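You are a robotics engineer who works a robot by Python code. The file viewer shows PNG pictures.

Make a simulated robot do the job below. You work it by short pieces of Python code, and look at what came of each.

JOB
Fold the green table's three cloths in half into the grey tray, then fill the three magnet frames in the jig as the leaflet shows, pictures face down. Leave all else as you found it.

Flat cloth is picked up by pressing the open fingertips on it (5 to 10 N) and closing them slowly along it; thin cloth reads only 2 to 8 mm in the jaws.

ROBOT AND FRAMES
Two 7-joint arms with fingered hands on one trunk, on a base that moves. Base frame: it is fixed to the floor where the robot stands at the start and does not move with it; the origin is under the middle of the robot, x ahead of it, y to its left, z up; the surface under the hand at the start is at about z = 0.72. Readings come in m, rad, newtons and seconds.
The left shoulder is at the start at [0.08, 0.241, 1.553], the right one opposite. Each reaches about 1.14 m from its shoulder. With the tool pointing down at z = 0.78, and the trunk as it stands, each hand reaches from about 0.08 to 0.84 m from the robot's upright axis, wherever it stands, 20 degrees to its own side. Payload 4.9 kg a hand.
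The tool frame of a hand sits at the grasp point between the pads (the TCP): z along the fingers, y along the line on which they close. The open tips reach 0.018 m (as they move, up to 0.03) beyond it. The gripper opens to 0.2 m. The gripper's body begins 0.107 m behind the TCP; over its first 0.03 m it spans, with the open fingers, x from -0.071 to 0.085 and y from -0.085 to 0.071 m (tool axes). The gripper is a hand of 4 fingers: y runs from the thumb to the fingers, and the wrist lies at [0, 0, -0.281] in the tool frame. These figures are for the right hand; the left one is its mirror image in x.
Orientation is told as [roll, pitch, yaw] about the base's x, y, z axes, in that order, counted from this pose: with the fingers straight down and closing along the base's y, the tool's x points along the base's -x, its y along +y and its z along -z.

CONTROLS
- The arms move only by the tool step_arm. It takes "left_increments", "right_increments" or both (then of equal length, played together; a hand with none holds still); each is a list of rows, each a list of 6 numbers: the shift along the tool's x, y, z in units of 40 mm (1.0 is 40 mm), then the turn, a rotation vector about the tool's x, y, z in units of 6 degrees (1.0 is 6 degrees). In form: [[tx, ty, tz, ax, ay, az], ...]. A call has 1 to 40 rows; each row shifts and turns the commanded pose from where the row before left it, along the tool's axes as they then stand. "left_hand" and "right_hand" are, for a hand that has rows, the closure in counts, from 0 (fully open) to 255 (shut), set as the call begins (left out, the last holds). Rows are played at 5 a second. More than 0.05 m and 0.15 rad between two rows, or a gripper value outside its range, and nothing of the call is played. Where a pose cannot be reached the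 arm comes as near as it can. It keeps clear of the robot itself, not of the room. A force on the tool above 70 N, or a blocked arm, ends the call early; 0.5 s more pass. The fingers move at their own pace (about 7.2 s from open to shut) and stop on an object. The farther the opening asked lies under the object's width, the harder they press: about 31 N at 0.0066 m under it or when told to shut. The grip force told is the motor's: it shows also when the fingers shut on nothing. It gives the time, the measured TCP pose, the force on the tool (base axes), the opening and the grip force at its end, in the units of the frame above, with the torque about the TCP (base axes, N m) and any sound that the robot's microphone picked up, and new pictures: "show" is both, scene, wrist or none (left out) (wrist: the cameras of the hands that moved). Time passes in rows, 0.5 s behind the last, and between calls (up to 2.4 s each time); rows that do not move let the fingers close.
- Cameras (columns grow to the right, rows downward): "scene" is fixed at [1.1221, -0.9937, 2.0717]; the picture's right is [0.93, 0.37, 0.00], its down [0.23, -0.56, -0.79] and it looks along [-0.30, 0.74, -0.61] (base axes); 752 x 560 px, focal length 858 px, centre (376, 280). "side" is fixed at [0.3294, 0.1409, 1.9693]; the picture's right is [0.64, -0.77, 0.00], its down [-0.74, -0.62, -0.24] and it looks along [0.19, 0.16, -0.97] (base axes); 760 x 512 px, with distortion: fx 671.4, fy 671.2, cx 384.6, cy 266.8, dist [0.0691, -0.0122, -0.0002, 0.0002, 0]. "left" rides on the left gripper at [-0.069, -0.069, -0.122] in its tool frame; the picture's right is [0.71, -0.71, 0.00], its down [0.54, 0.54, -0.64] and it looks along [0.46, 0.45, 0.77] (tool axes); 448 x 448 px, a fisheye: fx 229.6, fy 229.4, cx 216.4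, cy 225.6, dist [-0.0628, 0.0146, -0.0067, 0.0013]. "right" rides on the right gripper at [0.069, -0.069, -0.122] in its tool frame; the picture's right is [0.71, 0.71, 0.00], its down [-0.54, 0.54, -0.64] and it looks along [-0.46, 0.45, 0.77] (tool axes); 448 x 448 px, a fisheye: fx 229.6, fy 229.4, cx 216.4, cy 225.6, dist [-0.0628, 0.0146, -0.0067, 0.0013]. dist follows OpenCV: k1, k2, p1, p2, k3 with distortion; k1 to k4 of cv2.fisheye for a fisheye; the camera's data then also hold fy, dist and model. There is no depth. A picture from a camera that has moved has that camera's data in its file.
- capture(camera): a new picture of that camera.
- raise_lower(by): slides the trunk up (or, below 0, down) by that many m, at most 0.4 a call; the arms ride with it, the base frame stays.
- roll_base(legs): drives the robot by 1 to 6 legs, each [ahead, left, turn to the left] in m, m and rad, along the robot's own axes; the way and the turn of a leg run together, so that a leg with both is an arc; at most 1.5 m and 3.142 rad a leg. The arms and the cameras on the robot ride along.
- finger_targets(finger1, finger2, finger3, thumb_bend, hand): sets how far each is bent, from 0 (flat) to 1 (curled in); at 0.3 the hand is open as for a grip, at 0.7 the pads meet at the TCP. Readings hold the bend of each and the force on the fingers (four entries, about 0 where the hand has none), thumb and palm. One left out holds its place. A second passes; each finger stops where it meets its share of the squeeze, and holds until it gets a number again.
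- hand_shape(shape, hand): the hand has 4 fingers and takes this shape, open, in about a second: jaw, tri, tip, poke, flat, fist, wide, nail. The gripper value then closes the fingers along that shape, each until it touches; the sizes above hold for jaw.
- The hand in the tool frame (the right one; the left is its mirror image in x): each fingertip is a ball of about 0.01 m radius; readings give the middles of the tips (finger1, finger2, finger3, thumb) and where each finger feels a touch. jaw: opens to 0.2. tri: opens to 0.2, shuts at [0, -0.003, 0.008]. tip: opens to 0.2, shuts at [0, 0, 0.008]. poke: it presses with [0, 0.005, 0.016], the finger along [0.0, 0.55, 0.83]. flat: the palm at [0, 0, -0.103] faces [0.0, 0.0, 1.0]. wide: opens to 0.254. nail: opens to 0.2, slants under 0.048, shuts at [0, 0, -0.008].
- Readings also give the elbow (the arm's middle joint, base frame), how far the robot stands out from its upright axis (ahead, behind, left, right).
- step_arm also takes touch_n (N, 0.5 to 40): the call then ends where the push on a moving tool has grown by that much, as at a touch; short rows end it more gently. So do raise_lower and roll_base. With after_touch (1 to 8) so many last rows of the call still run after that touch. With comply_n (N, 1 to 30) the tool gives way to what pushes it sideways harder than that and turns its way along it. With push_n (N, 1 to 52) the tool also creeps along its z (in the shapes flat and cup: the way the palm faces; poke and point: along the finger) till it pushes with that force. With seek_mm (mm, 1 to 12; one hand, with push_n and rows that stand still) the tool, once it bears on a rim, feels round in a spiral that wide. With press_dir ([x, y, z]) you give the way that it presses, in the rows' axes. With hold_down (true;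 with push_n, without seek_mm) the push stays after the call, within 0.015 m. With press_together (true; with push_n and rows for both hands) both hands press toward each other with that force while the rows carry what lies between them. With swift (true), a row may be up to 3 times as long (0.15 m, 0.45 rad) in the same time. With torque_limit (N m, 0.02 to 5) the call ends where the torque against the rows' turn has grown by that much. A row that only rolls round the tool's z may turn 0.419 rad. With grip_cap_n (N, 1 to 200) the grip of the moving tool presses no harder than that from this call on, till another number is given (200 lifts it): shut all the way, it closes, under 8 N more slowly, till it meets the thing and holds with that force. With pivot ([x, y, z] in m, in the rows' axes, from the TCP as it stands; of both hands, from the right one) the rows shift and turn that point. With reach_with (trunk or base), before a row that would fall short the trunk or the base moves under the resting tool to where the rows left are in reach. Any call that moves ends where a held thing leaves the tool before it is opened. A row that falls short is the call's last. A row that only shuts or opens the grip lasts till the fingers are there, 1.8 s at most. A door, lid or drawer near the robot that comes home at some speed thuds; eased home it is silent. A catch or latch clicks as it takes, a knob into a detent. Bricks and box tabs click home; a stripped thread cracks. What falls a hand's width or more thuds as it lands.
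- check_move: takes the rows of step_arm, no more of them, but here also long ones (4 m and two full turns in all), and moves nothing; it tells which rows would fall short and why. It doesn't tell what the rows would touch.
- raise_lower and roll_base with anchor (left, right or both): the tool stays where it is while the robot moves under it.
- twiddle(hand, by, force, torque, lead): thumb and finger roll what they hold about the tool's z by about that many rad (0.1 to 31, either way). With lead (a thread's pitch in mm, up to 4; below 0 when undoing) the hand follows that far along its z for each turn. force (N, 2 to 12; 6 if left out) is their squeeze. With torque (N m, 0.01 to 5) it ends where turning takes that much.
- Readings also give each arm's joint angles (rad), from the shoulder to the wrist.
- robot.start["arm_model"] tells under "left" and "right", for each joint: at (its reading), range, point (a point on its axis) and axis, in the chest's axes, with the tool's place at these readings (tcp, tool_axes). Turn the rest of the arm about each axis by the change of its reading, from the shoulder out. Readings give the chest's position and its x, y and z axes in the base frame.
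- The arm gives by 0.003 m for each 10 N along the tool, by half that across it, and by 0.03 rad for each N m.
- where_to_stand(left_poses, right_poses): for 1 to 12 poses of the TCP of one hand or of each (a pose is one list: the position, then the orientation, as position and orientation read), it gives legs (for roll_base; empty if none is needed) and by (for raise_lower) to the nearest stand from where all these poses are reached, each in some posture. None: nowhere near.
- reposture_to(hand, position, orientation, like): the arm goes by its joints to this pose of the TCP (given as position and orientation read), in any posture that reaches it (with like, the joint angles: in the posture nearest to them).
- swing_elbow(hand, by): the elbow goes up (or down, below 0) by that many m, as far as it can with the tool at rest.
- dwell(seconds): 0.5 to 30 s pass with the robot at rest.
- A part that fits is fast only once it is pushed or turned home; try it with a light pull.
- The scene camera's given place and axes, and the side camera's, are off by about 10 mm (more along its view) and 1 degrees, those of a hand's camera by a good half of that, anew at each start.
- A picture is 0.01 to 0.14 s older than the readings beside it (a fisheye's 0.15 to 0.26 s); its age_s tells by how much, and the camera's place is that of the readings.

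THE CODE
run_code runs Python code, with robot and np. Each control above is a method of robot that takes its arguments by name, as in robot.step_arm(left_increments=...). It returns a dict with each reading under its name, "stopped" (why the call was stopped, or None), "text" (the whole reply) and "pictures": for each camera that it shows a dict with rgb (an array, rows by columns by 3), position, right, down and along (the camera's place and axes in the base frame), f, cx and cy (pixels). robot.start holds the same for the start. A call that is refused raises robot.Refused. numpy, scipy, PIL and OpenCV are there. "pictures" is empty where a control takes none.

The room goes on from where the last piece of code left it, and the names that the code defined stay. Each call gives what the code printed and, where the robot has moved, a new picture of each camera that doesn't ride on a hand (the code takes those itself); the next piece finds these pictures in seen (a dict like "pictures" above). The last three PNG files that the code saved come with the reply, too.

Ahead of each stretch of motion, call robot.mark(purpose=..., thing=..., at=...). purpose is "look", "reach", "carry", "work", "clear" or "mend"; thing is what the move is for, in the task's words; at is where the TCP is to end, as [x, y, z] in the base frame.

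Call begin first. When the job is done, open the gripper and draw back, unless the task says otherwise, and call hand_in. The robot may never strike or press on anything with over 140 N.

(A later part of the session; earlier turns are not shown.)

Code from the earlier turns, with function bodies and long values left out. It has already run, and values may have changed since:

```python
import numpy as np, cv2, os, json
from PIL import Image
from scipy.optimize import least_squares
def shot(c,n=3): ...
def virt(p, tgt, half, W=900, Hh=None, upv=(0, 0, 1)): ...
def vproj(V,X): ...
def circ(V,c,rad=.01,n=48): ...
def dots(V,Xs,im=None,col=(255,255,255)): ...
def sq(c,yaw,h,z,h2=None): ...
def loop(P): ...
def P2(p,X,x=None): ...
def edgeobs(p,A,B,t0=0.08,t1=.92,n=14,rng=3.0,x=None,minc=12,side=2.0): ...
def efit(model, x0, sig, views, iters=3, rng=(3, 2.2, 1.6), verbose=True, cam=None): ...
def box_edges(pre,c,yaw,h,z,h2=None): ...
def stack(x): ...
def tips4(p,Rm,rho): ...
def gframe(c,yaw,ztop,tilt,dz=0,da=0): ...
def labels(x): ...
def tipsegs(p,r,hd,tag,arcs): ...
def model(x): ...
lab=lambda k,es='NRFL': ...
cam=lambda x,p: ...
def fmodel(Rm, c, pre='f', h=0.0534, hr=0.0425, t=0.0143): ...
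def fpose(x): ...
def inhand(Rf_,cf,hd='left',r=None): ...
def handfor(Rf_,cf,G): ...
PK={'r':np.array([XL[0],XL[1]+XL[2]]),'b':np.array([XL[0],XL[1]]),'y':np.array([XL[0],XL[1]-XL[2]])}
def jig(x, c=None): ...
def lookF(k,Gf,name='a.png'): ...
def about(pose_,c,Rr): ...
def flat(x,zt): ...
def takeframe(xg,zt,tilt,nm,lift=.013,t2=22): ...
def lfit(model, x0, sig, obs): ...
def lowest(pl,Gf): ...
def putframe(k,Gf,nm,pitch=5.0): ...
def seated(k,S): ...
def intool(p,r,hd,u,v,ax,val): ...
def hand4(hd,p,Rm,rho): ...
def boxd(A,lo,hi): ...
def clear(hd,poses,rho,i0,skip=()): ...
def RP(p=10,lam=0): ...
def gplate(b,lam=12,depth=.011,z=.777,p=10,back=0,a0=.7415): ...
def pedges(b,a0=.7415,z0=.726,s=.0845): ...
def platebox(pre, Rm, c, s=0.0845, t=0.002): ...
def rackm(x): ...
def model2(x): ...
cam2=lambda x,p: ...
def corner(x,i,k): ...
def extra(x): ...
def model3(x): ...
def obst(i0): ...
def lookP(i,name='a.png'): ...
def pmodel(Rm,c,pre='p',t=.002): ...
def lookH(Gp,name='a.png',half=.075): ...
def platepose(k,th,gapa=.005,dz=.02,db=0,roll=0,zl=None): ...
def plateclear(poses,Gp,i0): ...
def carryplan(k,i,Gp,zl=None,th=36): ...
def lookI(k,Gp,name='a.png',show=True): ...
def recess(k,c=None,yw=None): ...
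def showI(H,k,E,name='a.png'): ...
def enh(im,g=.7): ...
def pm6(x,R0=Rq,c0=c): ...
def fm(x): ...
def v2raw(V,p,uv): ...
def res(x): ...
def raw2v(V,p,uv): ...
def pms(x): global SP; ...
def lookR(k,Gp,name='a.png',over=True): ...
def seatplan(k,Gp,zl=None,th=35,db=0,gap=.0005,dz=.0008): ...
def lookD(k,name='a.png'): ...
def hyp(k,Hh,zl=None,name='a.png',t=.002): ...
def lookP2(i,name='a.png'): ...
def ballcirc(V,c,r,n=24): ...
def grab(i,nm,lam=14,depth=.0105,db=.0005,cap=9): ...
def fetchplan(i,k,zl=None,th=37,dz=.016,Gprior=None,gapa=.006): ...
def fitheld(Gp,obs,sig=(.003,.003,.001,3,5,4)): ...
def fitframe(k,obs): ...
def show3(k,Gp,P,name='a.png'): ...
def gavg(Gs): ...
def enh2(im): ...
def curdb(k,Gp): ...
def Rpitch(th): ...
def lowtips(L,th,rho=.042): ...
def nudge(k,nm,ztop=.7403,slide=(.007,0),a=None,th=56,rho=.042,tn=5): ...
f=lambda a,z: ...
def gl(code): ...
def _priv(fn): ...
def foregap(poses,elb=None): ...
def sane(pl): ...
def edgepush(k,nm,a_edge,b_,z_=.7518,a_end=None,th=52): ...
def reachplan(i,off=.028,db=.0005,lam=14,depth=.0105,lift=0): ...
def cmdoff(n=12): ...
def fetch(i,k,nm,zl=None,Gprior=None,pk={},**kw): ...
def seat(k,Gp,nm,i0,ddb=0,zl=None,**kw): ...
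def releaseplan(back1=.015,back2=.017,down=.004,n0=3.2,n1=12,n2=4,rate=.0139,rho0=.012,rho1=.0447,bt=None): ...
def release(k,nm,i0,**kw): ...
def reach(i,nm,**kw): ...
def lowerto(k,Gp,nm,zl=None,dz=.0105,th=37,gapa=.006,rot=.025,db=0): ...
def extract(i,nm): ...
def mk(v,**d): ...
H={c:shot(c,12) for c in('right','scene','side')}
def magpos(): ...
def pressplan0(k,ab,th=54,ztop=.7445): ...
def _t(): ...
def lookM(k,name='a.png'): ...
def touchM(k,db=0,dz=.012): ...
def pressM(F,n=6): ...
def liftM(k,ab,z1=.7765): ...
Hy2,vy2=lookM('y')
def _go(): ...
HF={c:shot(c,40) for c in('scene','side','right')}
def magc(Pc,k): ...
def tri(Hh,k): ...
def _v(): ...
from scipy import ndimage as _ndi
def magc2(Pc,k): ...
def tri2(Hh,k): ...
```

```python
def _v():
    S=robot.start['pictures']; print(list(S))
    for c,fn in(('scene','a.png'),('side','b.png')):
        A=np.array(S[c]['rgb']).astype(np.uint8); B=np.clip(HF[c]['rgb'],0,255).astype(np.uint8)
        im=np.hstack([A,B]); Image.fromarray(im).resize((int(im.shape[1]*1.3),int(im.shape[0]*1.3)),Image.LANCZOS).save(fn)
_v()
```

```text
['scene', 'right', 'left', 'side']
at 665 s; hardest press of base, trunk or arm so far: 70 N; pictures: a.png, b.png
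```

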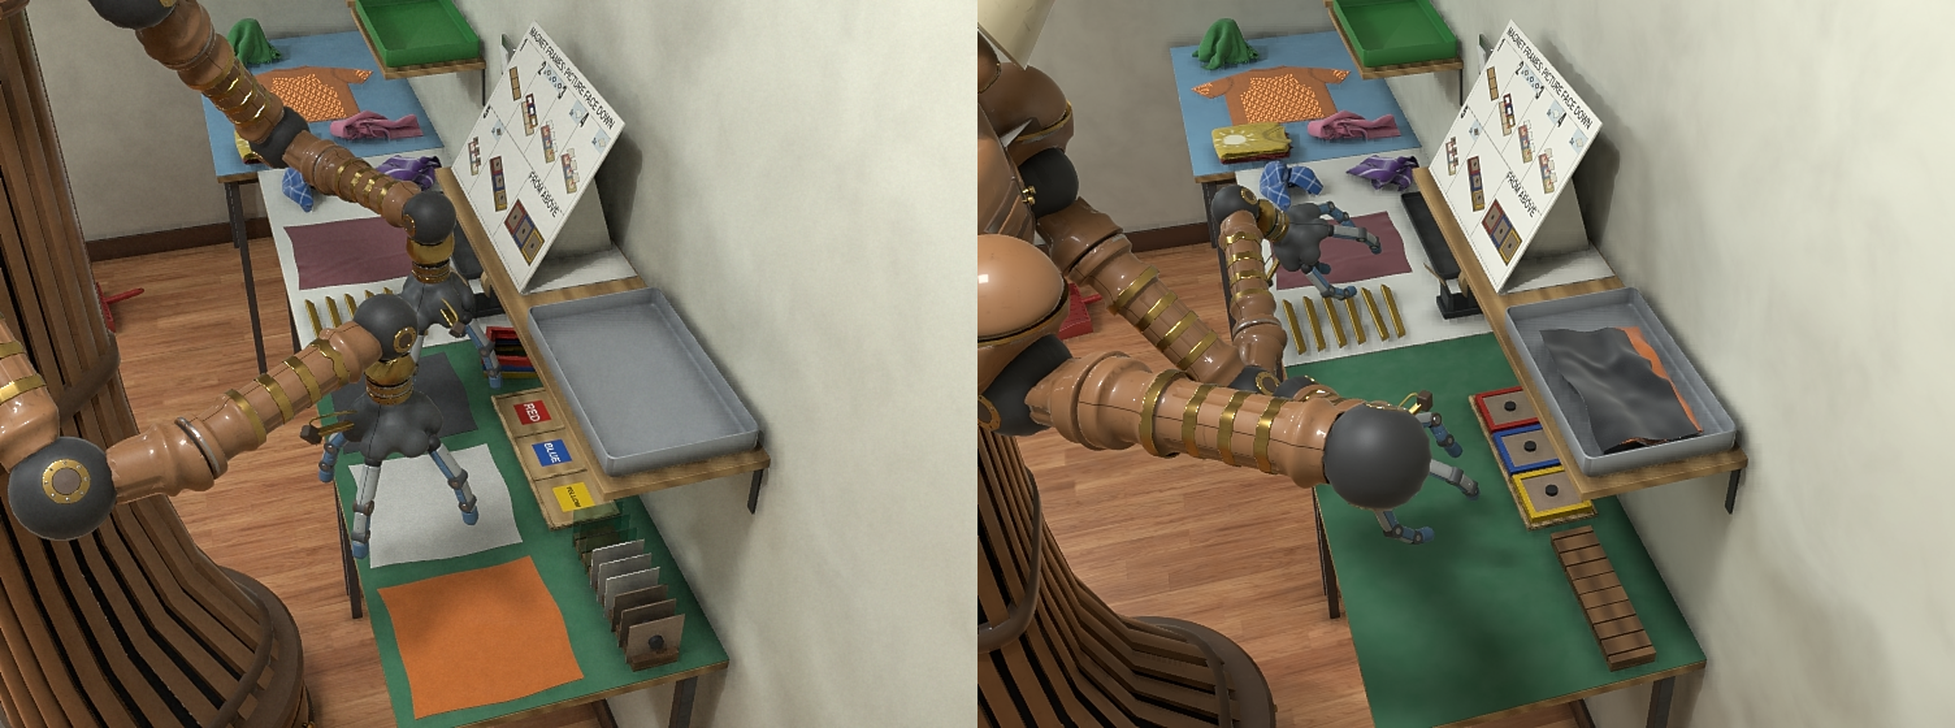

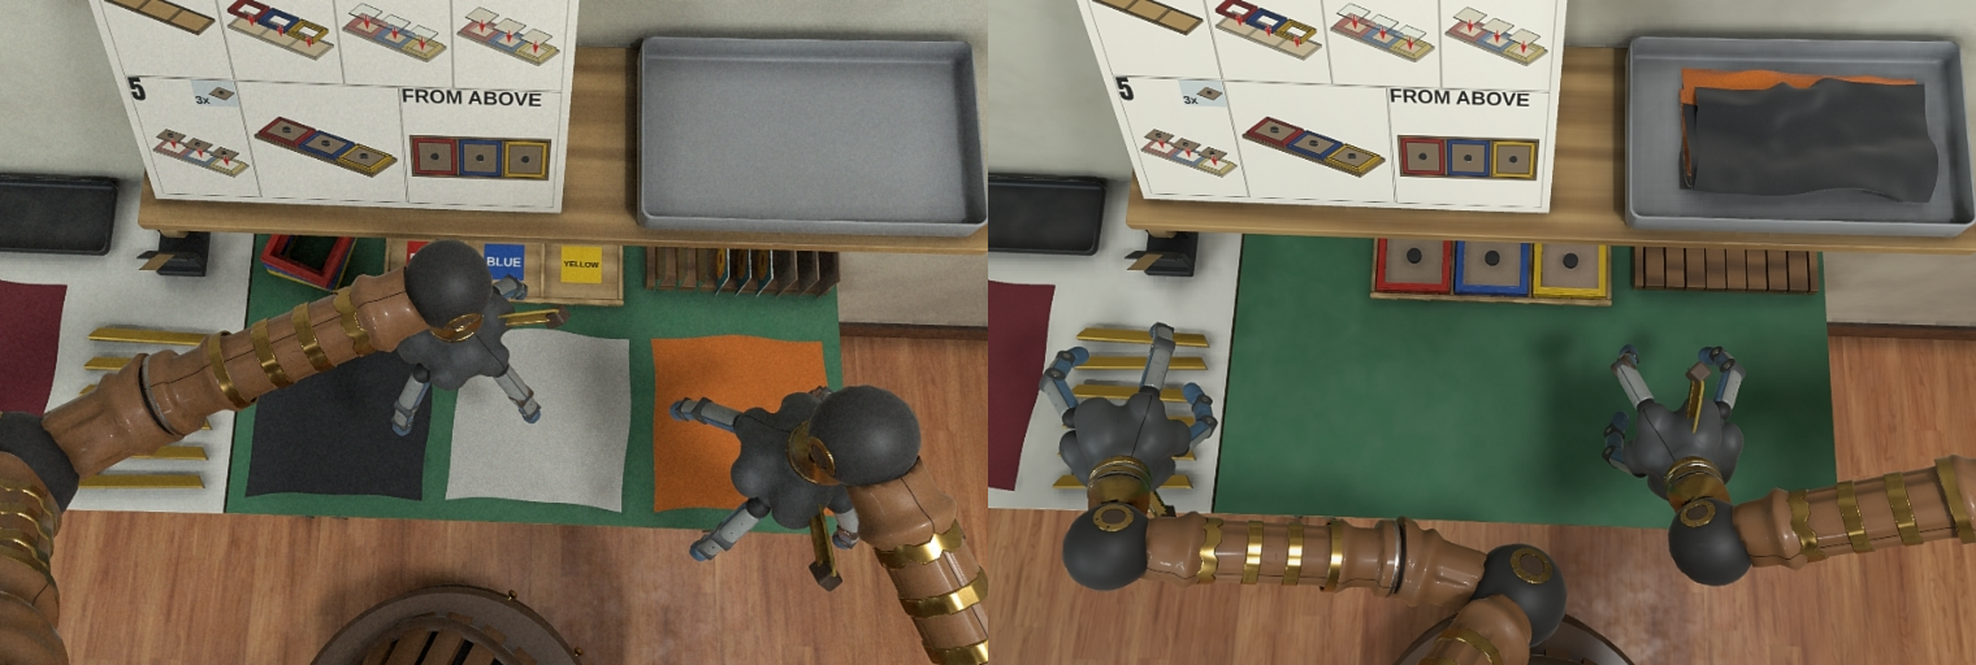

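Request:
hand_in()

```text
Handed in.
```

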